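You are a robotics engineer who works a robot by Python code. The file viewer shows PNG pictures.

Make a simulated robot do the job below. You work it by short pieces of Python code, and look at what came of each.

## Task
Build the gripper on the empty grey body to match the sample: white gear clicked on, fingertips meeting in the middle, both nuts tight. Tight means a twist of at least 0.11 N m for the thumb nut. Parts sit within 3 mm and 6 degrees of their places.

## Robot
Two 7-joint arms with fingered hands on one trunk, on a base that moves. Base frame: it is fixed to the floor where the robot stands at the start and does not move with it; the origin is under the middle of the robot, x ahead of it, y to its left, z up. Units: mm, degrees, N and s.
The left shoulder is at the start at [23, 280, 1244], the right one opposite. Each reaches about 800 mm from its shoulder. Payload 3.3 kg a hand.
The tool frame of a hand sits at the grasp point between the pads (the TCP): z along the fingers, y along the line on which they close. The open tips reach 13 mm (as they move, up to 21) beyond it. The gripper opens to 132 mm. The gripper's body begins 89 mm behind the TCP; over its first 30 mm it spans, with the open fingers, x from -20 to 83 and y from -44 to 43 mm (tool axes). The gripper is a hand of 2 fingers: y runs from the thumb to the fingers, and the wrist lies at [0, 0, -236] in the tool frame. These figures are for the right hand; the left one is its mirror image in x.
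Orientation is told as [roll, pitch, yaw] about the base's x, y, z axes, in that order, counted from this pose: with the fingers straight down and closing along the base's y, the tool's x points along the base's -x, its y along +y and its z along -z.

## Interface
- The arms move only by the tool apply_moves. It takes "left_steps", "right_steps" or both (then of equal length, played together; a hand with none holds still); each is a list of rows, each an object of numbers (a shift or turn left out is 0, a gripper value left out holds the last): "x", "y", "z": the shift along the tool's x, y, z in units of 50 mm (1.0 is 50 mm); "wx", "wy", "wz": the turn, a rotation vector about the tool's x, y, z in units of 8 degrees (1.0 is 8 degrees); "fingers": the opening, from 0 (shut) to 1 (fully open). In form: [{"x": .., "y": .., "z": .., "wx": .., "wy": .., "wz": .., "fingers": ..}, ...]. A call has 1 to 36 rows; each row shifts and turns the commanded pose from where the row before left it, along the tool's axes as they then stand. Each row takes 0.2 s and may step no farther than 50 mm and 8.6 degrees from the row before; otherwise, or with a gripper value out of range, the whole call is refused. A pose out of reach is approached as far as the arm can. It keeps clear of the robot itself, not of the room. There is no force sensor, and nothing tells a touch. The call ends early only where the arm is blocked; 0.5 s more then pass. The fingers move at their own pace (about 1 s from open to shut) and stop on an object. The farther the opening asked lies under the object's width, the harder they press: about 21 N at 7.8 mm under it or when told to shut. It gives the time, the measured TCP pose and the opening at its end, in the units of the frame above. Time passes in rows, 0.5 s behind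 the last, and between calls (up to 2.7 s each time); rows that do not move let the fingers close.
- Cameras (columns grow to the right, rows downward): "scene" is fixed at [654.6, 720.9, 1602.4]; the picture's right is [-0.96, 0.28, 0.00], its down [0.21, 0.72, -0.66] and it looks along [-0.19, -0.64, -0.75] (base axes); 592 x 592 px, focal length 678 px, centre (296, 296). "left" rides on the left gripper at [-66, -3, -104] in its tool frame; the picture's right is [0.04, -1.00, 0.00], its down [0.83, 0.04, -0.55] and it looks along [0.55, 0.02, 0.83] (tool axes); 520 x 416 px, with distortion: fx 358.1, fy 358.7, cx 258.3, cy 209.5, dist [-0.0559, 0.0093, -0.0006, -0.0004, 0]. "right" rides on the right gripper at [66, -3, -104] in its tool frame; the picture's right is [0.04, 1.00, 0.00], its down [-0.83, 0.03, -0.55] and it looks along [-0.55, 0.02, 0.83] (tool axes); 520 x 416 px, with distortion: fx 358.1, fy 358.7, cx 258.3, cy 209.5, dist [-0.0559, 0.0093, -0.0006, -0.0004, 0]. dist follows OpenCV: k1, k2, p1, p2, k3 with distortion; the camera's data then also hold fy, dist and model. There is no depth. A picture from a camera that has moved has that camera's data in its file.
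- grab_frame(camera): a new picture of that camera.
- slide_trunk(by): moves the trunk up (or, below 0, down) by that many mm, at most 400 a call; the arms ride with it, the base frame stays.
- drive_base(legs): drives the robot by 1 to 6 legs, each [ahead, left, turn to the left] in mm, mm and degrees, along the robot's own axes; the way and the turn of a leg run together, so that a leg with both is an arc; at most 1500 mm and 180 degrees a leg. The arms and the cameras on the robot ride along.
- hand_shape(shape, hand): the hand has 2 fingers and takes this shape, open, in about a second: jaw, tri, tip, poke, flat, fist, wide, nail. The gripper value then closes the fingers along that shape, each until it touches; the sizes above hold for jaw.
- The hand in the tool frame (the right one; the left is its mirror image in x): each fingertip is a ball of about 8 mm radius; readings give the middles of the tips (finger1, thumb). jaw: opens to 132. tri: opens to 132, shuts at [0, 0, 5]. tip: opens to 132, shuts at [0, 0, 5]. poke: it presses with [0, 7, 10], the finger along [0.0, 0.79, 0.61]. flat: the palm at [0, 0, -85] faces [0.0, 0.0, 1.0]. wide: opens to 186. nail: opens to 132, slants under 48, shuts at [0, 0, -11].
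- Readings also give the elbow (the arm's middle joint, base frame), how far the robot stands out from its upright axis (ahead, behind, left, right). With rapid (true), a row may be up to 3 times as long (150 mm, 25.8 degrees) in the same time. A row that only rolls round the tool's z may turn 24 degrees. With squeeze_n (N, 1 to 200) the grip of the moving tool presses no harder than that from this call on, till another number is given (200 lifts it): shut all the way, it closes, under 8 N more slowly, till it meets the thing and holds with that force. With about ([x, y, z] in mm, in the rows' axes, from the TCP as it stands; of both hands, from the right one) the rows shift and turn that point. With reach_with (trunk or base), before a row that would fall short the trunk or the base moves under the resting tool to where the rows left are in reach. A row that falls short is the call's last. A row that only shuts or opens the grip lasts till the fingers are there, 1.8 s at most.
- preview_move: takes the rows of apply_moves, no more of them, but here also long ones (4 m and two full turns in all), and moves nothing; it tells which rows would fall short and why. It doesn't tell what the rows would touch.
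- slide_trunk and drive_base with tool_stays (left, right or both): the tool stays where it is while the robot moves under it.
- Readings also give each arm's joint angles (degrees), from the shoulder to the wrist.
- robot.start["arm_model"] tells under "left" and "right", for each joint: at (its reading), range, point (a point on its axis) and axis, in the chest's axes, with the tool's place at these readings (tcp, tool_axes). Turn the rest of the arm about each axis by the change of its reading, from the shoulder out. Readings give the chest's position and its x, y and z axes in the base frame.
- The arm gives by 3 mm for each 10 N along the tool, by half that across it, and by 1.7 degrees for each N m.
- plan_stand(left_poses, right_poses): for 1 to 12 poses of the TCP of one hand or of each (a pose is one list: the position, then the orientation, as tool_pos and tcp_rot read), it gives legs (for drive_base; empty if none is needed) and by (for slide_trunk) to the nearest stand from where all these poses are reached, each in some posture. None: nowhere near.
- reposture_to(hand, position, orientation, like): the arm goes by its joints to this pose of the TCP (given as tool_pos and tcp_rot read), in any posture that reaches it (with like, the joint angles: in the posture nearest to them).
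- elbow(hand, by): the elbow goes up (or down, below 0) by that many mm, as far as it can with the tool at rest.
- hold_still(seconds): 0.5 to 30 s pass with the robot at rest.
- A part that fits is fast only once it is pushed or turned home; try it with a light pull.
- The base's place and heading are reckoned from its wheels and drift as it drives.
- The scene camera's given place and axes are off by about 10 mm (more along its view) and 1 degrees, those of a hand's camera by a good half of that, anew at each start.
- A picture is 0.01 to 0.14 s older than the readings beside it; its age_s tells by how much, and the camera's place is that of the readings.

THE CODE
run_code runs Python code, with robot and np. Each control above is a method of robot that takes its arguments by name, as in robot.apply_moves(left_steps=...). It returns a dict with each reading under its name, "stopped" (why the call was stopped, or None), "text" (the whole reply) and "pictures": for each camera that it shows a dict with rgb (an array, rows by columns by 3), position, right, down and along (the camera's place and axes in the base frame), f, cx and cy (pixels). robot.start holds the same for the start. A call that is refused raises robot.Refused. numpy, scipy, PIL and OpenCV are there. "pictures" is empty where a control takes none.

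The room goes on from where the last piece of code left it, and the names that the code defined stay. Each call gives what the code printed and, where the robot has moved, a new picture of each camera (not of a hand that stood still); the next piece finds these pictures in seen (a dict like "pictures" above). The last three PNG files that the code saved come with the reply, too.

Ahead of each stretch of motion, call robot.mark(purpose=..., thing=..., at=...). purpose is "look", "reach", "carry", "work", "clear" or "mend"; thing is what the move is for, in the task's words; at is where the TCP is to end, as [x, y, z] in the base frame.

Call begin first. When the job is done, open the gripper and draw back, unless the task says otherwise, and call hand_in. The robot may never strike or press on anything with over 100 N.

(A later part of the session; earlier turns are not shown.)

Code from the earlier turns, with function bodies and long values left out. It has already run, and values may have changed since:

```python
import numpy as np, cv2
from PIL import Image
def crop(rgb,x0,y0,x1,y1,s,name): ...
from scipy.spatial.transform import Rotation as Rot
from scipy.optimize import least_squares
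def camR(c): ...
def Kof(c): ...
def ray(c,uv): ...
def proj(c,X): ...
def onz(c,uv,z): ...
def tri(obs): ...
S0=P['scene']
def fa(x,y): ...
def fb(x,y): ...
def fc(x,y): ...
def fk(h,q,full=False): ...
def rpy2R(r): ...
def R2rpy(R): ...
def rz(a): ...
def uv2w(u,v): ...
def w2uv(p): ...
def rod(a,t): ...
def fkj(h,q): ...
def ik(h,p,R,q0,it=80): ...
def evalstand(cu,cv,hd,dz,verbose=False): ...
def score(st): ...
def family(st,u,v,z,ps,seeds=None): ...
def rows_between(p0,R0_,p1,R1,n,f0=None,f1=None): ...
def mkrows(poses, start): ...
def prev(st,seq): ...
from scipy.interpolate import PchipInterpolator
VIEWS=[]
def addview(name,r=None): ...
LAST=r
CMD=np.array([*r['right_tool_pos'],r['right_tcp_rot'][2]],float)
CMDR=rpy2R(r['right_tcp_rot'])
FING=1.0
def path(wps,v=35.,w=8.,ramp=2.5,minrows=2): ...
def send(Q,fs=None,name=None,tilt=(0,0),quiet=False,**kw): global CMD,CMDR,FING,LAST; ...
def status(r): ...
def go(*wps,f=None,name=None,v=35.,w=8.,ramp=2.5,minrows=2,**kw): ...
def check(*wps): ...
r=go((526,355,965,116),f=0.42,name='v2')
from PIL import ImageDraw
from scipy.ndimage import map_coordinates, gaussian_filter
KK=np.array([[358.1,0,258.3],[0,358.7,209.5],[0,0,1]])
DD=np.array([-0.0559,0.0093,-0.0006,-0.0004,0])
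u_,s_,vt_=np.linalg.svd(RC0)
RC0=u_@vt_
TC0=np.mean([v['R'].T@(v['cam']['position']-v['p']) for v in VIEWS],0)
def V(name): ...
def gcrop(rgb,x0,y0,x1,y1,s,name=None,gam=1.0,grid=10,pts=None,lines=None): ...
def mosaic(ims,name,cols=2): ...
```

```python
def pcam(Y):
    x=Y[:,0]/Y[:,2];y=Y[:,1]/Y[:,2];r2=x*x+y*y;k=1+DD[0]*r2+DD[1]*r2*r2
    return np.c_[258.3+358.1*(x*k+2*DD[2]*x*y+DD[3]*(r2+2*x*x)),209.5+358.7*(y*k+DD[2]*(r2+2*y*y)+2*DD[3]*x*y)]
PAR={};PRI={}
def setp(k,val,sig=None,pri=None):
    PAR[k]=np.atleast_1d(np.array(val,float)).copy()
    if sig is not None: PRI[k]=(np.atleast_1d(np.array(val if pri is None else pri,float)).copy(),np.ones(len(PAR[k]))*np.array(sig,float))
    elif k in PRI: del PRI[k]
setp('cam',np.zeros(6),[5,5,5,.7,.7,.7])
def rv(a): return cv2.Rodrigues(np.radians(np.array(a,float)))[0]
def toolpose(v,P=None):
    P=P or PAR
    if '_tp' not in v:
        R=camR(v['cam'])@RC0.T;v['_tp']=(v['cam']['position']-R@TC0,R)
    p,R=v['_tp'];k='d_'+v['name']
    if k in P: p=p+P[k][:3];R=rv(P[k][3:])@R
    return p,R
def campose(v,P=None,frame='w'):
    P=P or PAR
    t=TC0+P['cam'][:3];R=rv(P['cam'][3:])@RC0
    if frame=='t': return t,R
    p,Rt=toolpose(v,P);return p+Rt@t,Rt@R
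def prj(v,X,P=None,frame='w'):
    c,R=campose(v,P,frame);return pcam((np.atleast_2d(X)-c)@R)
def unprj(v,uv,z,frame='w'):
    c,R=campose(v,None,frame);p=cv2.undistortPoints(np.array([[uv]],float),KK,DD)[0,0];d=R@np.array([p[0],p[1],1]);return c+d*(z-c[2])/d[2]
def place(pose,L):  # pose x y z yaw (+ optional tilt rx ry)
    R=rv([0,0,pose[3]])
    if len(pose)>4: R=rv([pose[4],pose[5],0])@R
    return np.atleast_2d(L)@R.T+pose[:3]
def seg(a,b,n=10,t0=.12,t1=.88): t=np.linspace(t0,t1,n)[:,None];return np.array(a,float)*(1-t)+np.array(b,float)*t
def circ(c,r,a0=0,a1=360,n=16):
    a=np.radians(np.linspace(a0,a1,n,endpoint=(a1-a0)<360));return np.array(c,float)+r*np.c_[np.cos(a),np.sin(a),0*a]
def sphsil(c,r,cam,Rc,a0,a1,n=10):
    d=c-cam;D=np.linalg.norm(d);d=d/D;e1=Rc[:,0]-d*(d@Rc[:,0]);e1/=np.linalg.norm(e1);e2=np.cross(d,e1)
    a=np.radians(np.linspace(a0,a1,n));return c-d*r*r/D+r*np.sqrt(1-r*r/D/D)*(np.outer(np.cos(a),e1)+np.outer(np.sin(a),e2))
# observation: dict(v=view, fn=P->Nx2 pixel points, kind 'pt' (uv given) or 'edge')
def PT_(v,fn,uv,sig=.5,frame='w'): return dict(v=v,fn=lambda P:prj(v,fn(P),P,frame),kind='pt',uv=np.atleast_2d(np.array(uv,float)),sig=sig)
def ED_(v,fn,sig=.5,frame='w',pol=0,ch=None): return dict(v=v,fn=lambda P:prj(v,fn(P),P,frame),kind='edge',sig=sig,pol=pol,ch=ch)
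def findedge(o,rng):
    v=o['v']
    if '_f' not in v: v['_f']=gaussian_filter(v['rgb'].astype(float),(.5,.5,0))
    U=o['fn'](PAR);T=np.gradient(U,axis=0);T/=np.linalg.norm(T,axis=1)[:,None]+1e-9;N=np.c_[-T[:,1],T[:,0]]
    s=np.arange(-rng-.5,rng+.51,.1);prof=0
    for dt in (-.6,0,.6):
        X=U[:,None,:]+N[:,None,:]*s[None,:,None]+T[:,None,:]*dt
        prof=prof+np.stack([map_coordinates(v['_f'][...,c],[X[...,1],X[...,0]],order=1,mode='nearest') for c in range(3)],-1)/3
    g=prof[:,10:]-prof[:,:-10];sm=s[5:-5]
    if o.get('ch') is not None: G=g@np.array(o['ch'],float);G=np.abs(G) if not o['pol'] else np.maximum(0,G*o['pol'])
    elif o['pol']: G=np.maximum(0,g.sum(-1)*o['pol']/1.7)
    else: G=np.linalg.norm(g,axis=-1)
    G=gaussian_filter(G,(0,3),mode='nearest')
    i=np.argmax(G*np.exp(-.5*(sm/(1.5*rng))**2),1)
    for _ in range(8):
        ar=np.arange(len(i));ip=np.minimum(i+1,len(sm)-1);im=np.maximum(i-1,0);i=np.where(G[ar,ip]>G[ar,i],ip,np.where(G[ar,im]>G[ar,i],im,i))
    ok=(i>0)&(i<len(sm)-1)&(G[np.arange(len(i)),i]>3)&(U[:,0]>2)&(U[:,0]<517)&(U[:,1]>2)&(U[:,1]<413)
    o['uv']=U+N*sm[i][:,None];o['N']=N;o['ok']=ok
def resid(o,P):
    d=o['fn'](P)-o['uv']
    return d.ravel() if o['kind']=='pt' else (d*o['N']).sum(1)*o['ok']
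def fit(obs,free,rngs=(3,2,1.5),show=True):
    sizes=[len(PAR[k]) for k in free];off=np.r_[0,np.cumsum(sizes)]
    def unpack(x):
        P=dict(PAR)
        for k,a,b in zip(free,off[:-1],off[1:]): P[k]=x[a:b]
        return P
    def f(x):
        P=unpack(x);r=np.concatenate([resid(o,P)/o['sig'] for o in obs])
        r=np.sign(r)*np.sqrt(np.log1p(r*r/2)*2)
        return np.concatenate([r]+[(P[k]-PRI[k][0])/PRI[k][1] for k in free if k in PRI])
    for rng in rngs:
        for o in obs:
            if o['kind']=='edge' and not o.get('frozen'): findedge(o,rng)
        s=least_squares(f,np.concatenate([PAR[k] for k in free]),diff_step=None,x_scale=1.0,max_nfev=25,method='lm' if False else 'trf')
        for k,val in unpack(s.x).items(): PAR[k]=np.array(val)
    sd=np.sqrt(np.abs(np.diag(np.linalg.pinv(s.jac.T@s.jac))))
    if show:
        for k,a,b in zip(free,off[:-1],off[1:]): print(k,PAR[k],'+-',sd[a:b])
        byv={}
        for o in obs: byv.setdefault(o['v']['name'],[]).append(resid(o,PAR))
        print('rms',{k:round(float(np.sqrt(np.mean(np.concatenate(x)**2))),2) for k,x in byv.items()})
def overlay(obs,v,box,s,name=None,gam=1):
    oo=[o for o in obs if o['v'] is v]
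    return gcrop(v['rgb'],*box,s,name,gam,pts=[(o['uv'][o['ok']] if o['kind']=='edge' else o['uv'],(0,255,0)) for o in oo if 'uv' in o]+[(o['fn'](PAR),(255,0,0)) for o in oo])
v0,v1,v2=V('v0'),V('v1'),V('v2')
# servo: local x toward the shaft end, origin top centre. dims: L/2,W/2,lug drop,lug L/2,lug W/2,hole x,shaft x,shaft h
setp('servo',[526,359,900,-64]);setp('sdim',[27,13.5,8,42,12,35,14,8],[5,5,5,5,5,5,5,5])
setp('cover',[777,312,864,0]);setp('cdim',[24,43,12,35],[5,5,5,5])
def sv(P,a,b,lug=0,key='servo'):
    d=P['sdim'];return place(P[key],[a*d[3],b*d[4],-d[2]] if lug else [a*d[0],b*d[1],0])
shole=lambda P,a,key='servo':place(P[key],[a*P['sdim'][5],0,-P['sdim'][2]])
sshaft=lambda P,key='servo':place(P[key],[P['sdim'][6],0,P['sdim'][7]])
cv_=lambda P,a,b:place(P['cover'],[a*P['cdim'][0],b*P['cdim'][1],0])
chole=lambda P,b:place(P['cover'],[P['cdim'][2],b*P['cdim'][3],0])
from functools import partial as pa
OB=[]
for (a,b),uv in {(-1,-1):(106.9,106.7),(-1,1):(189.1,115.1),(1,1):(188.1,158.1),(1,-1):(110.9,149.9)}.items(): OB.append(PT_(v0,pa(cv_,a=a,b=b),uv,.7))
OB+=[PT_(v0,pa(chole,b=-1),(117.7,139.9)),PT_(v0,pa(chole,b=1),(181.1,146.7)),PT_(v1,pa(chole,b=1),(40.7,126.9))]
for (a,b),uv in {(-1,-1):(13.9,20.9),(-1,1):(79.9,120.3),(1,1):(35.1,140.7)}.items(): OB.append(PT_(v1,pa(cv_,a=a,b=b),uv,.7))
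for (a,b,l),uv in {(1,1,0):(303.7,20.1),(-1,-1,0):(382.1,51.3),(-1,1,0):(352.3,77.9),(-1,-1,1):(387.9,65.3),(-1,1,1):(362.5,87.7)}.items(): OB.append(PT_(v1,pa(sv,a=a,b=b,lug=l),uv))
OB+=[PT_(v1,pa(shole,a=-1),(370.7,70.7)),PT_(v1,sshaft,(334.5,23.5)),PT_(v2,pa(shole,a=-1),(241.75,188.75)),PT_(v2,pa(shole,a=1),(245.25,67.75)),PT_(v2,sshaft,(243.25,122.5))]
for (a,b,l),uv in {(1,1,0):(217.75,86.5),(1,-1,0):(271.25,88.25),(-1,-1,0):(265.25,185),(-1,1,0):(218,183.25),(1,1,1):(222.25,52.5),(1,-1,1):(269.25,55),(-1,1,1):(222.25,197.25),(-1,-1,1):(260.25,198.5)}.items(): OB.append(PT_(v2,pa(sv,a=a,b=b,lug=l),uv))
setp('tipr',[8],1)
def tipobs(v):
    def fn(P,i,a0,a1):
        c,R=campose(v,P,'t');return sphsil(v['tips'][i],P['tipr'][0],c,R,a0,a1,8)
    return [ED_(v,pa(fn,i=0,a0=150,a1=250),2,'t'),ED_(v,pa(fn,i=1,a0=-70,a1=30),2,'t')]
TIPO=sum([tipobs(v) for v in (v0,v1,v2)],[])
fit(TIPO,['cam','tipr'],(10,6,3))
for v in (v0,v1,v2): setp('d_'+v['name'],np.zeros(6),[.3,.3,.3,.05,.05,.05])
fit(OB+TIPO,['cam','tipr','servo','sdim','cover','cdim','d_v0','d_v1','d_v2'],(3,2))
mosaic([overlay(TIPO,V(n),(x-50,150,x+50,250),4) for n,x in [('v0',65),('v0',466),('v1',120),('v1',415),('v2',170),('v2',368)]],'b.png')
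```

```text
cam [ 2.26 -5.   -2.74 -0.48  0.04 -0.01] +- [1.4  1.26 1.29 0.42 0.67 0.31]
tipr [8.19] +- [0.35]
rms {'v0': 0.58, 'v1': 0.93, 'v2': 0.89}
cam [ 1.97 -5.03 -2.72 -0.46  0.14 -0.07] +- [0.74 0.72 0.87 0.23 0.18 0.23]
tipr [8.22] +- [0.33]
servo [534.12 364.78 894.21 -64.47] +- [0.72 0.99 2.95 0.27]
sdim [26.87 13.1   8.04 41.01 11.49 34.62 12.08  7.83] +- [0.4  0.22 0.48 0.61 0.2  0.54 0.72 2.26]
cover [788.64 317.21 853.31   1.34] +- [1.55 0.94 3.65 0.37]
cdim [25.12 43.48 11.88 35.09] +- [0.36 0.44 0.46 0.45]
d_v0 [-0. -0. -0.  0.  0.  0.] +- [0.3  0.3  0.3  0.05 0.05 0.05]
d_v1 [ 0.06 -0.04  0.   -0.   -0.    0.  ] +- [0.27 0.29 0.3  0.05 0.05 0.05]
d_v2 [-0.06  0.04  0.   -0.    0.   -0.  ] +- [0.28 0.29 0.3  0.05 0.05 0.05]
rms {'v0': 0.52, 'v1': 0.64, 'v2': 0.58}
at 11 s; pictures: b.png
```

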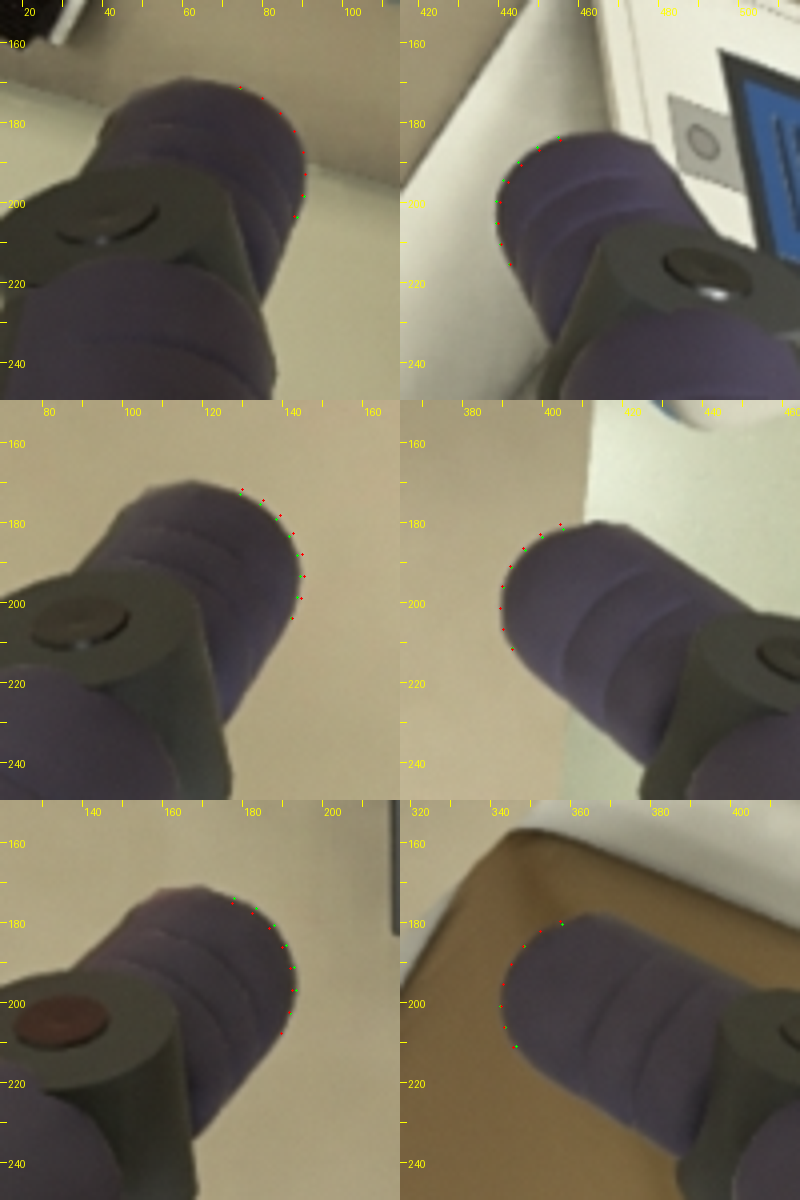

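```python
r=go((534.1,364.8,918,115.5),f=0.33,name='v3')
v3=V('v3')
for v in VIEWS: print(v['name'],'cmd',v['cmd'],'read',v['p'],'fromcam',toolpose(v)[0],R2rpy(toolpose(v)[1]))
def servo_edges(v,key='servo',frame='w',which=None):
    E=[]
    def L(P,a,b,n=8):
        return place(P[key],seg(a(P['sdim']),b(P['sdim']),n))
    D={'topL':(lambda d:[d[0],d[1],0],lambda d:[-d[0],d[1],0]),'topR':(lambda d:[d[0],-d[1],0],lambda d:[-d[0],-d[1],0]),
       'topN':(lambda d:[d[0],d[1],0],lambda d:[d[0],-d[1],0]),'topF':(lambda d:[-d[0],d[1],0],lambda d:[-d[0],-d[1],0]),
       'lugN':(lambda d:[d[3],d[4],-d[2]],lambda d:[d[3],-d[4],-d[2]]),'lugF':(lambda d:[-d[3],d[4],-d[2]],lambda d:[-d[3],-d[4],-d[2]]),
       'lugNL':(lambda d:[d[3],d[4],-d[2]],lambda d:[d[0]+5,d[4],-d[2]]),'lugNR':(lambda d:[d[3],-d[4],-d[2]],lambda d:[d[0]+5,-d[4],-d[2]]),
       'lugFL':(lambda d:[-d[3],d[4],-d[2]],lambda d:[-d[0]-8,d[4],-d[2]]),'lugFR':(lambda d:[-d[3],-d[4],-d[2]],lambda d:[-d[0]-8,-d[4],-d[2]])}
    for k,(a,b) in D.items():
        if which is None or k in which: E.append(ED_(v,pa(L,a=a,b=b,n=4 if len(k)==5 else 8),.6,frame))
    return E
E=servo_edges(v3)
for o in E: findedge(o,3)
overlay(E,v3,(180,40,340,280),4.5,'a.png',.7)
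```

```text
t 12.3 pos [535.9, 366.3, 917.6] rot [-0.1, 0.0, 115.5] cmd [534.1 364.8 918.  115.5] err [ 1.8  1.5 -0.4] w 43.9 tips [[1.5, 30.5, 5.4], [-0.2, -30.2, 3.3]] q [88.9, 4.6, -128.6, 119.4, -55.7, -19.3, -0.4] chest [295.2, 479.9, 1359.6]
v0 cmd [ 697.7  427.6 1118.3    5.9] read [ 697.7  427.6 1118.3] fromcam [ 696.86  427.51 1119.24] [-0.13  0.16  5.93]
v1 cmd [ 600.  380. 1050.   68.] read [ 598.5  378.4 1054.3] fromcam [ 598.67  378.63 1053.54] [ 0.2  -0.17 67.87]
v2 cmd [526. 355. 965. 116.] read [526.2 355.5 965.2] fromcam [525.89 356.04 965.03] [  0.13  -0.09 116.1 ]
v3 cmd [534.1 364.8 918.  115.5] read [535.9 366.3 917.6] fromcam [534.71 366.16 918.42] [ -0.04   0.   115.59]
at 12 s; pictures: scene, right, a.png
```

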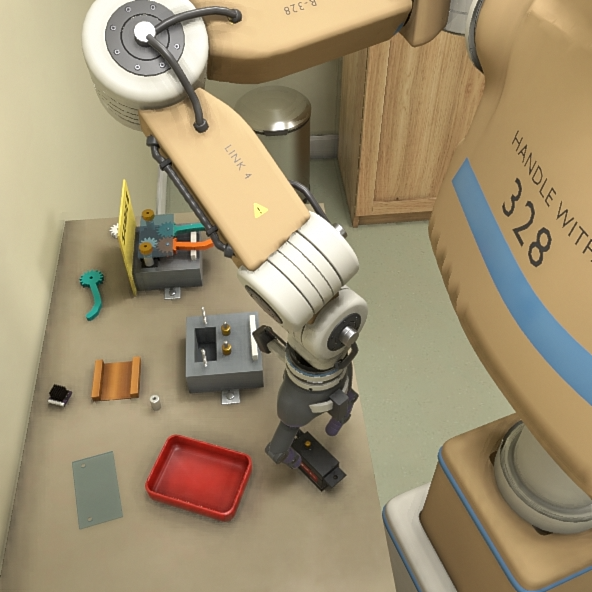

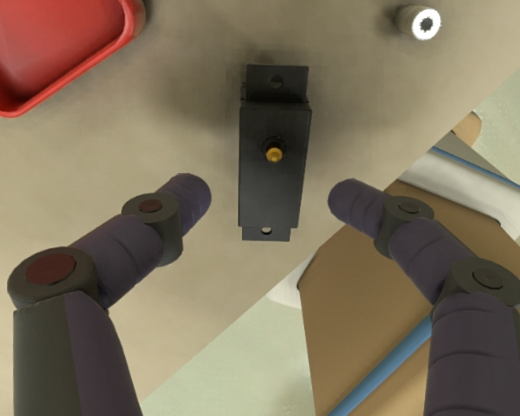

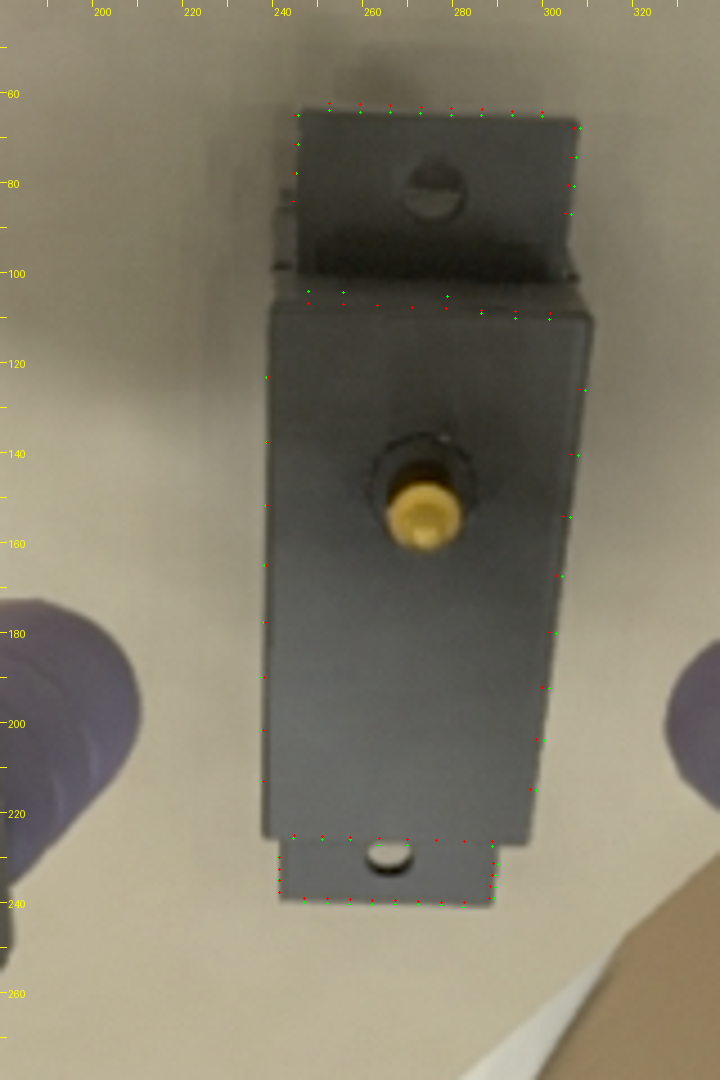

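```python
setp('d_v3',np.zeros(6),[.3,.3,.3,.05,.05,.05])
SE=servo_edges(v3,which=['topL','topR','lugN','lugF','lugNL','lugNR','lugFL','lugFR'])+servo_edges(v2,which=['topL','topR','lugN','lugF','lugNL','lugNR','lugFL','lugFR'])
f3=lambda x,y:(180+x/4.5-.5,40+y/4.5-.5)
for (a,b,l),uv in {(1,1,0):f3(270,311),(1,-1,0):f3(593,319),(-1,-1,0):f3(529,845),(-1,1,0):f3(262,838)}.items(): OB.append(PT_(v3,pa(sv,a=a,b=b,lug=l),uv))
OB+=[PT_(v3,pa(shole,a=1),f3(435,192)),PT_(v3,pa(shole,a=-1),f3(390,857)),PT_(v3,sshaft,f3(424,517))]
TIPO+=tipobs(v3)
setp('sp2',[506,289,873])
OB+=[PT_(v2,lambda P:P['sp2'],(130+927/4-.5,94/4-.5)),PT_(v3,lambda P:P['sp2'],(425.5,23.5),1)]
fit(OB+TIPO+SE,['cam','tipr','servo','sdim','cover','cdim','sp2','d_v0','d_v1','d_v2','d_v3'],(2,1.5))
print(toolpose(v3)[0])
```

```text
cam [ 2.31 -5.29 -2.85 -0.57  0.06 -0.05] +- [0.69 0.56 0.77 0.17 0.16 0.21]
tipr [8.16] +- [0.29]
servo [533.98 364.79 894.47 -64.51] +- [0.44 0.6  1.56 0.22]
sdim [26.86 13.5   7.75 40.98 11.65 34.64 11.85  7.12] +- [0.25 0.12 0.25 0.35 0.11 0.32 0.53 1.35]
cover [789.24 317.34 852.11   1.3 ] +- [1.41 0.87 3.05 0.36]
cdim [25.22 43.64 11.93 35.22] +- [0.35 0.41 0.46 0.43]
sp2 [506.76 289.07 873.63] +- [1.2  0.49 3.31]
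d_v0 [-0.02  0.02 -0.01  0.    0.    0.  ] +- [0.3  0.3  0.3  0.05 0.05 0.05]
d_v1 [ 0.09 -0.07  0.02 -0.01 -0.01  0.01] +- [0.26 0.28 0.29 0.05 0.05 0.05]
d_v2 [-0.22  0.15 -0.02  0.    0.01 -0.01] +- [0.21 0.22 0.27 0.05 0.05 0.05]
d_v3 [ 0.16 -0.1   0.02 -0.   -0.    0.  ] +- [0.23 0.22 0.28 0.05 0.05 0.05]
rms {'v0': 0.45, 'v1': 0.54, 'v2': 0.38, 'v3': 0.26}
[534.86 366.06 918.44]
at 12 s; pictures: none, as the robot has not moved
```

```python
def grip(f,name=None,n=1,**kw):
    return send(np.array([CMD]*n),[f]*n,name,**kw)
Q=path([(533.4,363.7,893.3,115.5)],v=12)
r=send(np.vstack([Q,Q[-1:],Q[-1:]]),[FING]*(len(Q)+1)+[0.0],'v4')
v4=V('v4');print(toolpose(v4)[0])
E=servo_edges(v4)
for o in E: findedge(o,3)
overlay(E,v4,(160,40,380,300),4,'a.png',.7)
```

```text
t 14.7 pos [532.4, 364.3, 891.8] rot [-0.1, 0.0, 115.5] cmd [533.4 363.7 893.3 115.5] err [-1.   0.6 -1.5] w 25.5 tips [[-0.1, 19.1, 3.6], [-0.1, -20.3, 3.5]] q [83.0, 6.3, -127.5, 115.6, -57.3, -22.5, -4.4] chest [296.6, 481.8, 1358.4]
[532.76 365.27 891.15]
at 15 s; pictures: scene, right, a.png
```

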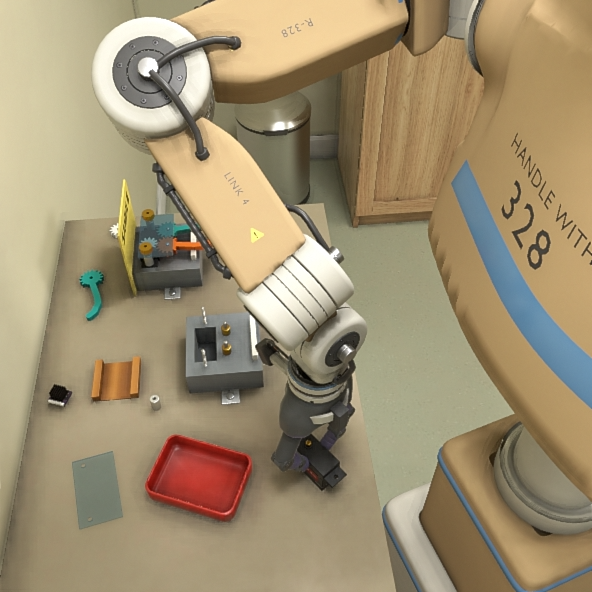

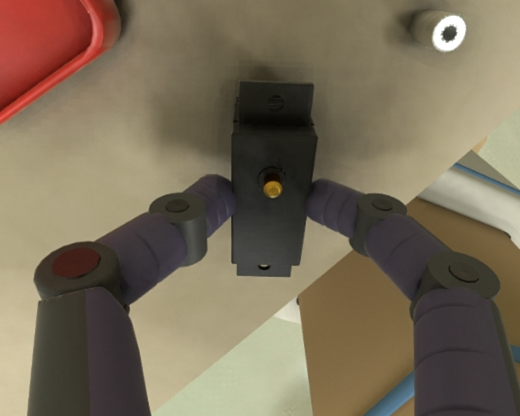

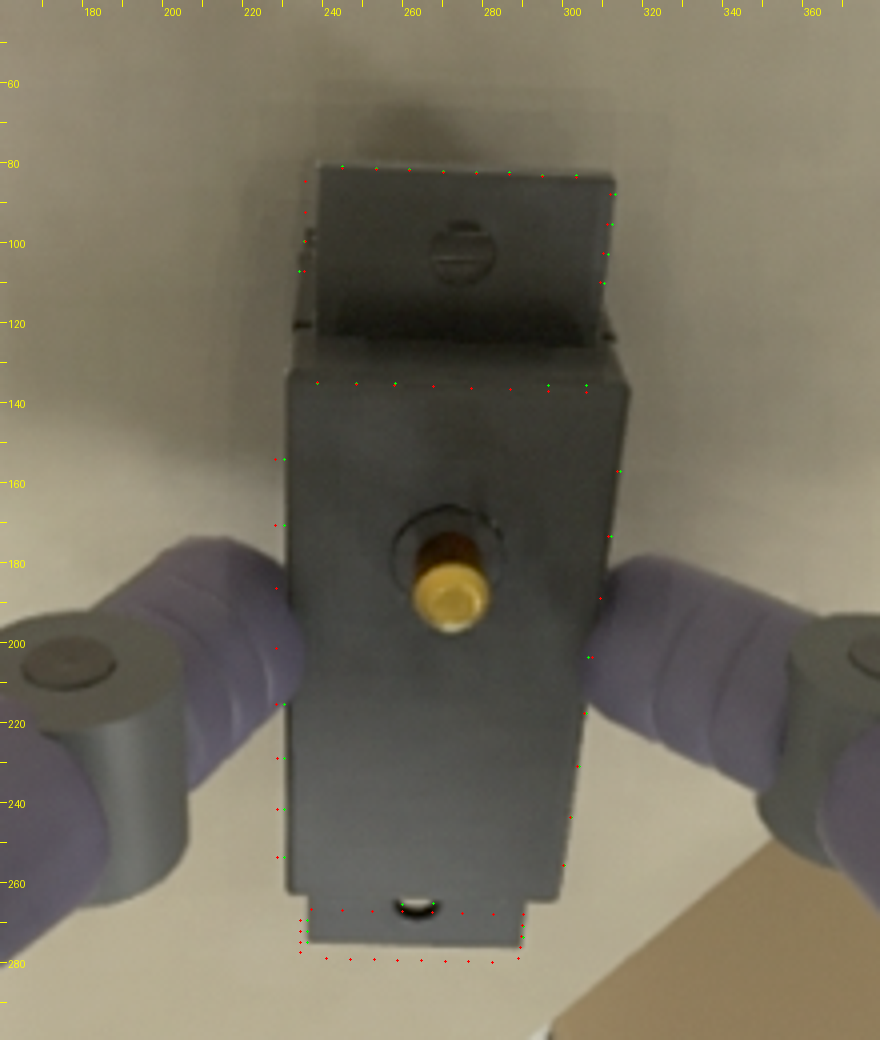

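```python
setp('d_v4',np.zeros(6),[3,3,3,.1,.1,.1])
for n in ('v0','v1','v2','v3'): setp('d_'+n,PAR['d_'+n],[.7,.7,.7,.07,.07,.07],np.zeros(6))
PRI['sdim']=(np.array([27,13.5,8,41.5,12,35,12,7.]),np.array([.3,.3,1,1,1,.1,1,2]))
PRI['cdim']=(np.array([25,43,12,35.]),np.array([2,2,2,.1]))
f4=lambda x,y:(160+x/4-.5,40+y/4-.5)
O4=[PT_(v4,pa(sv,a=a,b=b,lug=l),uv) for (a,b,l),uv in {(1,1,0):f4(287,374),(1,-1,0):f4(630,388),(-1,-1,0):f4(558,902),(-1,1,0):f4(286,894),(1,1,1):f4(317,162),(1,-1,1):f4(616,175),(-1,1,1):f4(308,941),(-1,-1,1):f4(522,949)}.items()]
O4+=[PT_(v4,pa(shole,a=1),f4(463,254)),PT_(v4,sshaft,f4(452,598))]
fit(OB+O4+TIPO+SE,['cam','tipr','servo','sdim','cover','cdim','sp2','d_v0','d_v1','d_v2','d_v3','d_v4'],(2,))
for v in VIEWS: print(v['name'],'cmd',v['cmd'],'read',v['p'],'cam',v['_tp'][0],'fit',toolpose(v)[0])
p,R=toolpose(v4);print('servo top in tool',R.T@(PAR['servo'][:3]-p))
```

```text
cam [ 2.1  -5.16 -2.74 -0.53  0.11 -0.04] +- [0.7  0.61 0.82 0.18 0.2  0.23]
tipr [8.22] +- [0.29]
servo [533.62 365.39 892.63 -64.54] +- [0.49 0.58 1.23 0.24]
sdim [27.1  13.62  7.97 41.41 11.77 34.97 12.15  7.92] +- [0.12 0.07 0.21 0.16 0.07 0.09 0.38 0.83]
cover [788.35 317.49 853.59   1.32] +- [1.47 1.05 2.77 0.36]
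cdim [25.11 43.45 11.87 35.  ] +- [0.35 0.38 0.44 0.1 ]
sp2 [506.21 288.94 871.85] +- [1.21 0.67 3.36]
d_v0 [-0.07 -0.05 -0.03 -0.    0.   -0.  ] +- [0.66 0.63 0.68 0.07 0.07 0.07]
d_v1 [0.08 0.14 0.31 0.01 0.   0.01] +- [0.49 0.53 0.63 0.07 0.07 0.07]
d_v2 [-0.3   0.08 -0.05 -0.    0.01 -0.02] +- [0.45 0.44 0.51 0.07 0.07 0.06]
d_v3 [ 0.25 -0.16 -0.34 -0.01 -0.01 -0.  ] +- [0.45 0.44 0.51 0.07 0.07 0.06]
d_v4 [ 0.87 -0.15  1.93  0.02 -0.01  0.04] +- [0.47 0.5  0.6  0.1  0.1  0.08]
rms {'v0': 0.46, 'v1': 0.67, 'v2': 0.49, 'v3': 0.29, 'v4': 0.3}
v0 cmd [ 697.7  427.6 1118.3    5.9] read [ 697.7  427.6 1118.3] cam [ 696.86  427.51 1119.24] fit [ 696.78  427.46 1119.21]
v1 cmd [ 600.  380. 1050.   68.] read [ 598.5  378.4 1054.3] cam [ 598.62  378.67 1053.53] fit [ 598.69  378.81 1053.85]
v2 cmd [526. 355. 965. 116.] read [526.2 355.5 965.2] cam [525.94 355.99 965.03] fit [525.65 356.07 964.98]
v3 cmd [534.1 364.8 918.  115.5] read [535.9 366.3 917.6] cam [534.71 366.16 918.42] fit [534.96 366.   918.08]
v4 cmd [533.4 363.7 893.3 115.5] read [532.4 364.3 891.8] cam [532.76 365.27 891.15] fit [533.63 365.12 893.07]
servo top in tool [-0.25 -0.11  0.44]
at 15 s; pictures: none, as the robot has not moved
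```

```python
def toolpose(v,P=None):
    P=P or PAR
    if '_tc' not in v: v['_tc']=(v['cmd'][:3].copy(),v.get('cmdR',rpy2R([0,0,v['cmd'][3]])))
    p,R=v['_tc'];k='d_'+v['name']
    if k in P: p=p+P[k][:3];R=rv(P[k][3:])@R
    return p,R
V('v1')['cmd'][:3]=V('v1')['p'];V('v0')['cmd'][:3]=[696.3,426.3,1119.3]
for v in VIEWS: setp('d_'+v['name'],np.zeros(6),[.35,.35,.35,.1,.1,.1] if v['name']!='v0' else [1.5,1.5,1.5,.15,.15,.15])
_add=addview
def addview(name,r=None):
    v=_add(name,r);v['cmdR']=CMDR.copy();setp('d_'+name,np.zeros(6),[.35,.35,.35,.1,.1,.1]);return v
fit(OB+O4+TIPO+SE,['cam','tipr','servo','sdim','cover','cdim','sp2','d_v0','d_v1','d_v2','d_v3','d_v4'],(2,))
print(check((533.4,363.7,940,115.5),(590,255,980,-45),(624,170.5,972,-101),(624,170.5,900,-104)))
robot.mark(purpose='carry',thing='servo',at=[624,171,898])
r=go((533.4,363.7,925,115.5),(540,350,965,85),(590,255,980,-45),name='v5')
```

```text
cam [ 2.14 -5.89 -2.65 -0.73  0.06 -0.25] +- [0.62 0.57 0.8  0.16 0.17 0.23]
tipr [8.2] +- [0.28]
servo [533.39 364.23 892.69 -64.34] +- [0.33 0.45 1.03 0.24]
sdim [27.09 13.59  8.02 41.42 11.75 34.96 12.11  7.83] +- [0.12 0.07 0.21 0.16 0.07 0.09 0.38 0.83]
cover [788.71 317.68 853.72   1.56] +- [1.83 1.2  3.03 0.37]
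cdim [25.08 43.47 11.83 35.  ] +- [0.37 0.42 0.45 0.1 ]
sp2 [506.47 287.83 873.23] +- [1.17 0.52 3.31]
d_v0 [-0.24 -0.41  0.12 -0.03  0.01  0.02] +- [1.17 1.07 1.31 0.14 0.14 0.14]
d_v1 [ 0.02 -0.07  0.04 -0.01  0.    0.01] +- [0.31 0.32 0.34 0.09 0.09 0.09]
d_v2 [-0.51 -0.03 -0.02 -0.    0.07  0.  ] +- [0.25 0.24 0.29 0.09 0.1  0.08]
d_v3 [ 0.55 -0.01  0.05 -0.02 -0.02 -0.04] +- [0.22 0.22 0.27 0.1  0.1  0.09]
d_v4 [-0.04  0.14 -0.07  0.02 -0.02  0.03] +- [0.24 0.24 0.28 0.1  0.1  0.08]
rms {'v0': 0.47, 'v1': 0.68, 'v2': 0.43, 'v3': 0.88, 'v4': 0.32}
every row is in reach
t 20.6 pos [590.6, 257.2, 978.7] rot [-0.1, 0.0, -44.8] cmd [590. 255. 980. -45.] err [ 0.6  2.2 -1.3] w 0.2 tips [[0.4, 4.9, 4.0], [0.2, -5.6, 3.9]] q [95.4, 36.6, -118.9, 128.5, -66.8, -12.2, 139.0] chest [296.1, 479.7, 1357.3]
at 21 s; pictures: scene, right
```

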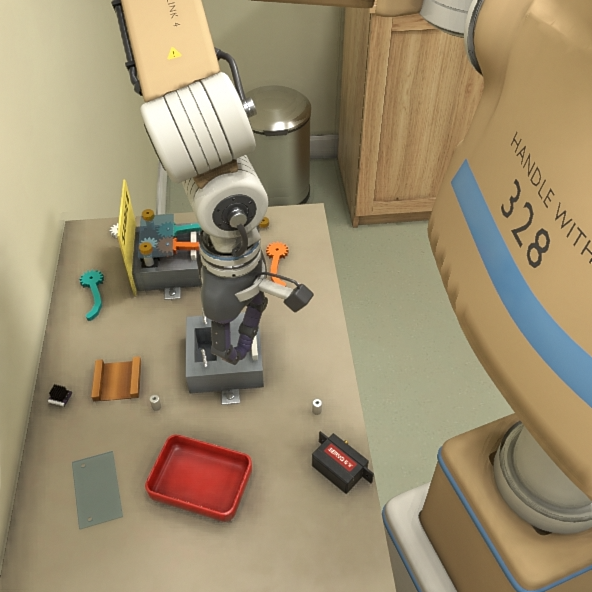

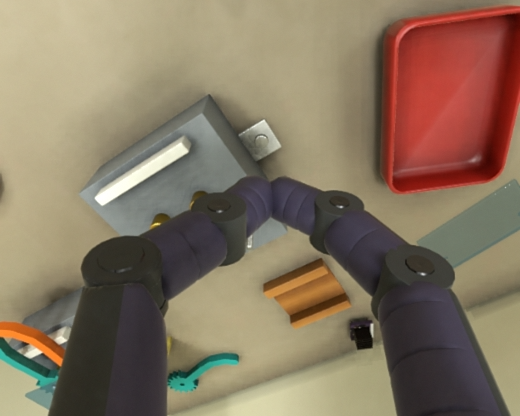

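```python
v5=V('v5')
gcrop(v5['scene'],295,415,390,505,10,'a.png',.7)
gcrop(S0['rgb'],270,415,365,505,10,'b.png',.7)
gcrop(v5['rgb'],60,80,380,400,3.2,'c.png')
```

```text
Traceback (most recent call last):
  File "code22", line 3, in <module>
    gcrop(v5['scene'],295,415,390,505,10,'a.png',.7)
          ~~^^^^^^^^^
KeyError: 'scene'
at 21 s; pictures: none, as the robot has not moved
```

```python
S1=robot.grab_frame(camera='scene')['pictures']['scene']
gcrop(S1['rgb'],295,415,390,505,10,'a.png',.7)
gcrop(S0['rgb'],270,415,365,505,10,'b.png',.7)
gcrop(v5['rgb'],60,80,380,400,3.2,'c.png')
```

```text
at 21 s; pictures: a.png, b.png, c.png
```

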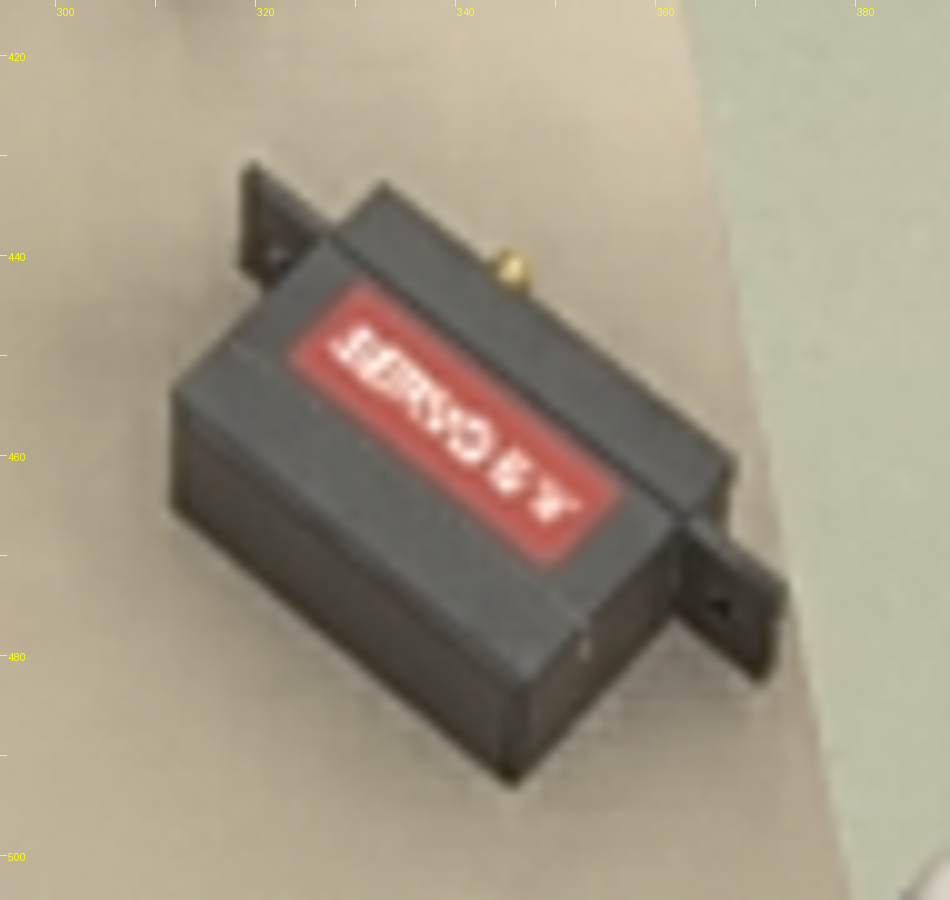

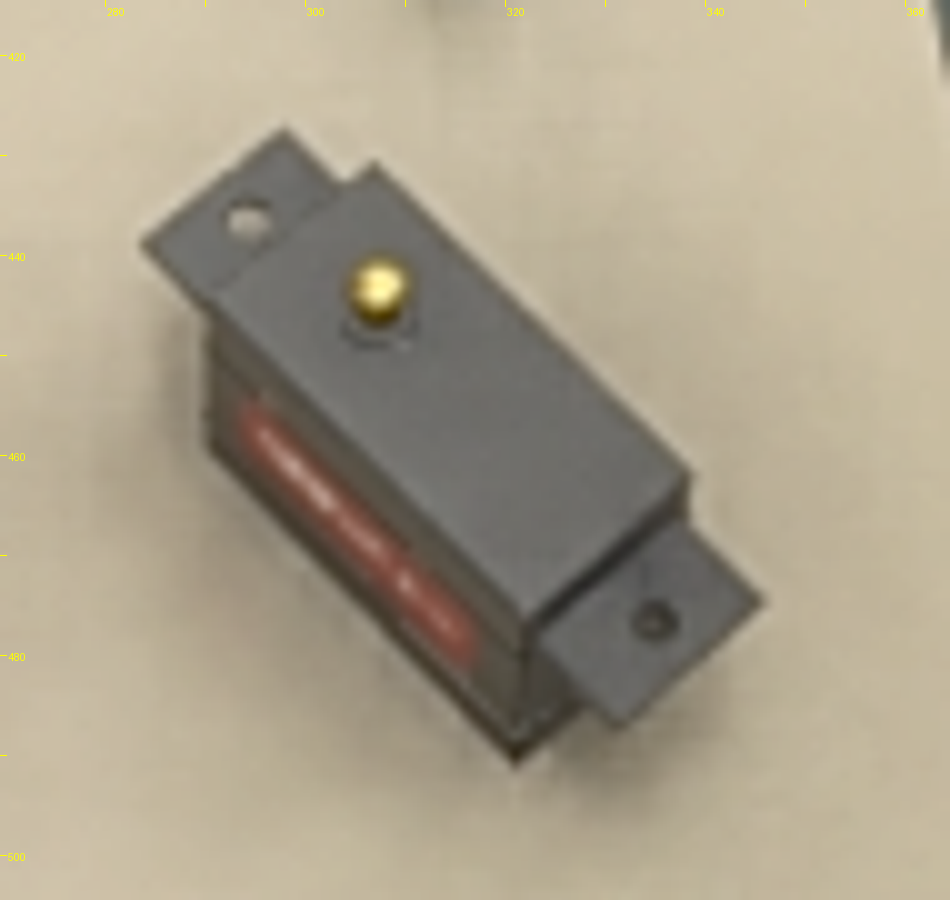

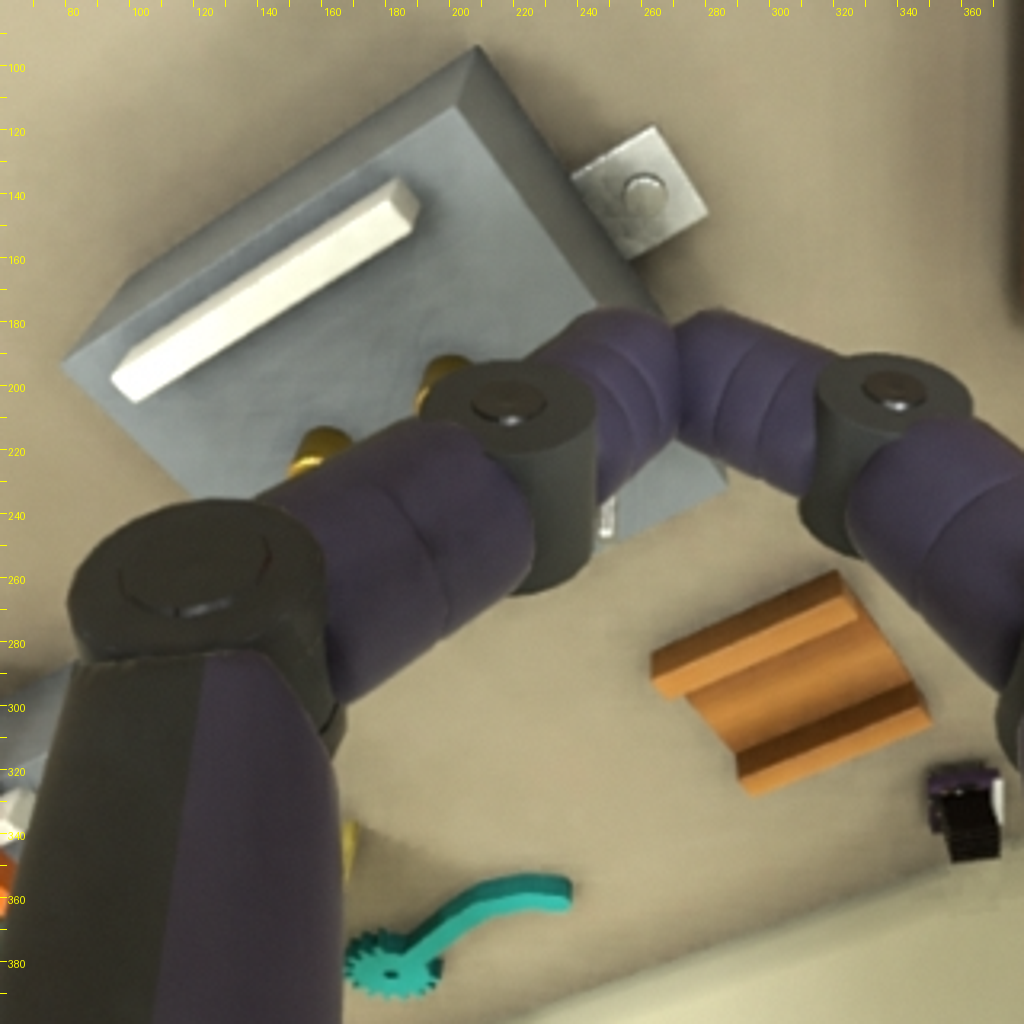

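```python
setp('scam',np.zeros(6),[15,15,15,1.2,1.2,1.2])
SR=camR(S0);SP=np.array(S0['position'])
def sceneview(name,rgb=None):
    if rgb is None: rgb=robot.grab_frame(camera='scene')['pictures']['scene']['rgb']
    return dict(name=name,rgb=np.array(rgb),isscene=True)
_cp=campose
def campose(v,P=None,frame='w'):
    P=P or PAR
    if v.get('isscene'): return SP+P['scam'][:3],rv(P['scam'][3:])@SR
    return _cp(v,P,frame)
def prj(v,X,P=None,frame='w'):
    c,R=campose(v,P,frame);Y=(np.atleast_2d(X)-c)@R
    if v.get('isscene'): return Y[:,:2]/Y[:,2:]*678.2+295.5
    return pcam(Y)
def unprj(v,uv,z,frame='w'):
    c,R=campose(v,None,frame)
    p=(np.array(uv)-295.5)/678.2 if v.get('isscene') else cv2.undistortPoints(np.array([[uv]],float),KK,DD)[0,0]
    d=R@np.array([p[0],p[1],1]);return c+d*(z-c[2])/d[2]
s0=sceneview('s0',S0['rgb']);s1=sceneview('s1',S1['rgb'])
g=lambda x,y:(270+x/10-.5,415+y/10-.5)
SO=[PT_(s0,pa(sv,a=a,b=b,lug=l),uv) for (a,b,l),uv in {(1,-1,0):g(377,160),(-1,-1,0):g(696,475),(-1,1,0):g(526,607),(1,1,0):g(205,293),(1,1,1):g(137,243),(1,-1,1):g(285,125),(-1,-1,1):g(767,600),(-1,1,1):g(617,725)}.items()]
SO+=[PT_(s0,pa(shole,a=1),g(248,217)),PT_(s0,pa(shole,a=-1),g(655,622)),PT_(s0,sshaft,g(379,285))]
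setp('zt',[851],5)
def sbot(P,a,b,key='servo'): X=sv(P,a,b,key=key);X[:,2]=P['zt'][0];return X
SO+=[PT_(s0,pa(sbot,a=-1,b=1),g(516,770)),PT_(s0,pa(sbot,a=1,b=1),g(203,447),1)]
for (a,b),uv in {(1,-1):fb(139,568),(-1,-1):fb(273,532),(-1,1):fb(306,748),(1,1):fb(164,788)}.items(): SO.append(PT_(s0,pa(cv_,a=a,b=b),uv,.7))
SO+=[PT_(s0,pa(chole,b=-1),fb(176,579)),PT_(s0,pa(chole,b=1),fb(197,757)),PT_(s0,lambda P:P['sp2'],(270+427/9-.5,390+113/9-.5))]
setp('sp1',[700,226,873]);SO+=[PT_(s0,lambda P:P['sp1'],fb(412,357)),PT_(v0,lambda P:P['sp1'],(41.9,41.1))]
# body: origin between the studs on the top face
setp('body',[624,171,886,-11]);setp('bdim',[-74,22,49],[10,10,10])
def bc(P,a,b,bot=0):
    d=P['bdim'];X=place(P['body'],[d[0] if a<0 else d[1],b*d[2],0])
    if bot: X[:,2]=P['zt'][0]
    return X
h=lambda x,y:(170+x/9-.5,295+y/9-.5)
for (a,b,t),uv in {(1,-1,0):h(154,202),(-1,-1,0):h(793,146),(-1,1,0):h(835,682),(1,1,0):h(143,738),(1,1,1):h(178,886),(-1,1,1):h(846,826)}.items(): SO.append(PT_(s0,pa(bc,a=a,b=b,bot=t),uv))
setp('stud',[35,32],[.1,3]);stud=lambda P,b,top=1:place(P['body'],[0,b*P['stud'][0],top*P['stud'][1]])
SO+=[PT_(s0,pa(stud,b=-1),h(296,116),1),PT_(s0,pa(stud,b=1),h(296,496),1),PT_(s0,pa(stud,b=-1,top=0),h(319,255),1),PT_(s0,pa(stud,b=1,top=0),h(324,637),1)]
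k5=lambda x,y:(60+x/3.2-.5,80+y/3.2-.5)
for (a,b,t),uv in {(-1,1,0):k5(454,106),(-1,1,1):k5(476,44),(-1,-1,0):k5(61,366),(1,1,0):k5(728,490)}.items(): SO.append(PT_(v5,pa(bc,a=a,b=b,bot=t),uv))
SO.append(PT_(v5,pa(stud,b=1),k5(606,531),1))
setp('teal',[760,-20,858]);SO+=[PT_(s0,lambda P:P['teal'],fa(125,431)),PT_(v5,lambda P:P['teal'],k5(391,973))]
ALL=OB+O4+TIPO+SE+SO
FREE=['cam','scam','tipr','servo','sdim','cover','cdim','sp2','sp1','zt','body','bdim','stud','teal','d_v0','d_v1','d_v2','d_v3','d_v4','d_v5']
fit(ALL,FREE,(3,2))
g1=lambda x,y:(295+x/10-.5,415+y/10-.5)
zt=PAR['zt'][0]
for k,(uv,z) in {'A':(g1(385,180),27),'B':(g1(739,462),27),'C':(g1(521,686),27),'D':(g1(171,393),27),'Cb':(g1(512,790),0),'Db':(g1(169,507),0),'shaft':(g1(511,268),13.5),'edge1':(g1(685,20),0),'edge2':(g1(848,880),0)}.items(): print(k,unprj(s1,uv,zt+z))
```

```text
cam [ 2.15 -5.63 -2.9  -0.65  0.14 -0.18] +- [0.5  0.49 0.67 0.13 0.14 0.21]
scam [-1.46  3.71  2.73  0.34 -0.68  0.25] +- [4.82 3.61 3.48 0.29 0.31 0.24]
tipr [8.17] +- [0.24]
servo [533.47 364.02 892.79 -64.47] +- [0.27 0.33 0.84 0.22]
sdim [27.09 13.61  8.02 41.39 11.77 34.96 11.88  7.25] +- [0.11 0.06 0.19 0.14 0.06 0.09 0.26 0.61]
cover [787.31 316.91 856.05   1.41] +- [0.89 1.01 1.71 0.31]
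cdim [24.69 43.26 11.93 35.  ] +- [0.27 0.28 0.35 0.1 ]
sp2 [506.27 287.57 872.68] +- [0.61 0.42 1.59]
sp1 [701.68 227.06 879.03] +- [0.99 2.95 4.76]
zt [853.23] +- [1.35]
body [624.01 171.54 891.54 -10.66] +- [0.9  0.84 1.28 0.26]
bdim [-71.76  25.71  48.94] +- [0.7  0.65 0.35]
stud [35.   32.52] +- [0.1  0.98]
teal [763.96 -27.04 857.97] +- [2.   2.87 2.51]
d_v0 [-0.12 -0.93  0.34 -0.06  0.01 -0.01] +- [1.03 0.92 1.27 0.14 0.14 0.14]
d_v1 [ 0.05  0.01  0.06  0.01 -0.01  0.  ] +- [0.3  0.3  0.33 0.09 0.09 0.09]
d_v2 [-0.61 -0.08  0.01 -0.01  0.07 -0.02] +- [0.23 0.23 0.28 0.09 0.09 0.08]
d_v3 [ 0.59 -0.02 -0.02 -0.01 -0.04  0.01] +- [0.21 0.21 0.25 0.09 0.1  0.08]
d_v4 [-0.01  0.06 -0.07  0.02 -0.01  0.01] +- [0.22 0.23 0.27 0.1  0.1  0.08]
d_v5 [-0.02  0.08 -0.02  0.02  0.01  0.01] +- [0.33 0.33 0.34 0.1  0.1  0.1 ]
rms {'v0': 0.45, 'v1': 0.67, 'v2': 0.48, 'v3': 0.41, 'v4': 0.37, 's0': 0.32, 'v5': 0.32}
A [501.77 338.3  880.23]
B [473.73 385.34 880.23]
C [507.25 404.66 880.23]
D [534.79 358.08 880.23]
Cb [507.07 404.78 853.23]
Db [535.06 358.88 853.23]
shaft [488.04 346.91 866.73]
edge1 [452.38 312.87 853.23]
edge2 [473.26 426.23 853.23]
at 21 s; pictures: none, as the robot has not moved
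```

```python
sdir=np.array([np.cos(np.radians(210.8)),np.sin(np.radians(210.8))])
botc=np.array([521.0,381.6]);G=np.r_[botc+12*sdir,zt+14.5]
def Rof(x): return rpy2R([0,x[4] if len(x)>4 else 0,x[3]])
def check5(wps,start=None):
    W=[np.r_[CMD,0][:5] if start is None else start]+[np.array(w,float) for w in wps];poses=[]
    for a,b in zip(W[:-1],W[1:]):
        n=int(max(np.abs(b-a)[3:].max()//60,0))+1
        for i in range(1,n+1): x=a+(b-a)*i/n;poses.append((x[:3],Rof(x),None))
    return robot.preview_move(right_steps=mkrows(poses,(CMD[:3],CMDR)))['text'].split('\n')[0]
pick=[(G[0],G[1],950,30.8,-10),(*G,30.8,-17),(G[0]+10,G[1]+5,940,30.8,-10)]
print(G,check5(pick))
def ikw(x,q0,dz=0):
    ch=np.array([296.2,480.7,1358+dz]);Rb=rv([0,0,5.9])
    return ik('right',Rb.T@(np.array(x[:3])-ch),Rb.T@Rof(x),q0)
q=ikw((*G,30.8,-17),LAST['right_joint angles']);print(q)
for Pn,Pp in {'same':(530,370),'left':(590,460),'mid':(505,200),'front':(500,90)}.items():
    for yaw in (-170,-140,-110,-80,-50):
        x=(*Pp,zt+12,yaw,73)
        qq,e,m,el=ikw(x,[70,10,-110,100,-20,0,150])
        print(Pn,yaw,qq.round(),round(e),round(m),(el+[0,0,1358]).round(),check5(pick+[(*Pp,940,yaw,73),x])[:130])
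```

```text
[510.69 375.46 867.73] every row is in reach
(array([  60.28,   12.65, -118.16,  119.95,  -71.2 ,  -58.84,   81.32]), np.float64(2.2253934011230298e-12), np.float64(12.802230463297889), array([ 261.01, -320.53, -153.72]))
same -170 [-29.   8. -58.  80.  58.  17. 105.] 0 26 [-111. -300. 1096.] every row is in reach
same -140 [-10.  36. -81.  89.  50.  12. 115.] 0 34 [ -25. -431. 1110.] every row is in reach
same -110 [  9.  49. -88.  88.  22.  26. 119.] 0 53 [  51. -481. 1147.] every row is in reach
same -80 [ 32.  44. -94.  72. -13.  48. 108.] 0 53 [ 135. -461. 1161.] every row is in reach
same -50 [  51.   17. -123.   37.  -31.   78.   93.] 0 24 [ 227. -345. 1166.] every row is in reach
left -170 [-16.  -6. -62.  65.  60.  11. 105.] 0 17 [ -48. -227. 1078.] right hand would fall short: row 8, 9 (row 8: the arm would meet the robot's body; short by 2.0 mm and 4.0 degrees; no clear postu
left -140 [  0.  23. -83.  83.  45.   1. 114.] 0 39 [  22. -370. 1080.] every row is in reach
left -110 [ 16.  35. -84.  82.  13.  18. 120.] 0 52 [  91. -426. 1116.] every row is in reach
left -80 [ 37.  27. -91.  58. -18.  46. 112.] 0 50 [ 180. -389. 1142.] every row is in reach
left -50 [  50.    4. -126.   22.   -0.   82.  128.] 16 20 [ 211. -251. 1143.] right hand would fall short: row 7 (row 7: the arm is stretched; short by 30.0 mm and 0.0 degrees; the last pose is in reach with 
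mid -170 [-39.  31. -49.  86.  59.  23. 124.] 0 25 [-133. -411. 1142.] every row is in reach
mid -140 [-26.  51. -65.  80.  51.  34. 133.] 0 33 [ -61. -492. 1170.] every row is in reach
mid -110 [ -5.  60. -76.  71.  28.  55. 127.] 0 45 [  10. -519. 1188.] every row is in reach
mid -80 [  31.   54. -103.   56.   -7.   75.  103.] 0 40 [ 109. -501. 1189.] every row is in reach
mid -50 [  46.   33. -136.   32.   -4.   94.  100.] 0 11 [ 187. -422. 1168.] every row is in reach
front -170 [-45.  37. -34.  77.  54.  32. 139.] 0 21 [-139. -443. 1170.] every row is in reach
front -140 [-38.  48. -32.  64.  33.  58. 135.] 0 28 [ -92. -489. 1183.] every row is in reach
front -110 [ -9.  56. -57.  43.  10.  82. 119.] 0 33 [   2. -509. 1175.] every row is in reach
front -80 [  23.   48. -102.   20.    0.  101.  105.] 10 14 [  98. -450. 1134.] right hand would fall short: row 7 (row 7: the arm is stretched; short by 17.0 mm and 0.0 degrees; the last pose is in reach with 
front -50 [  35.   35. -133.    6.   -0.  111.   95.] 26 4 [ 155. -454. 1168.] right hand would fall short: row 6, 7 (row 6: joint 3 at its end (1 is at the shoulder); short by 34.0 mm and 13.0 degrees; the la
at 21 s; pictures: scene
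```

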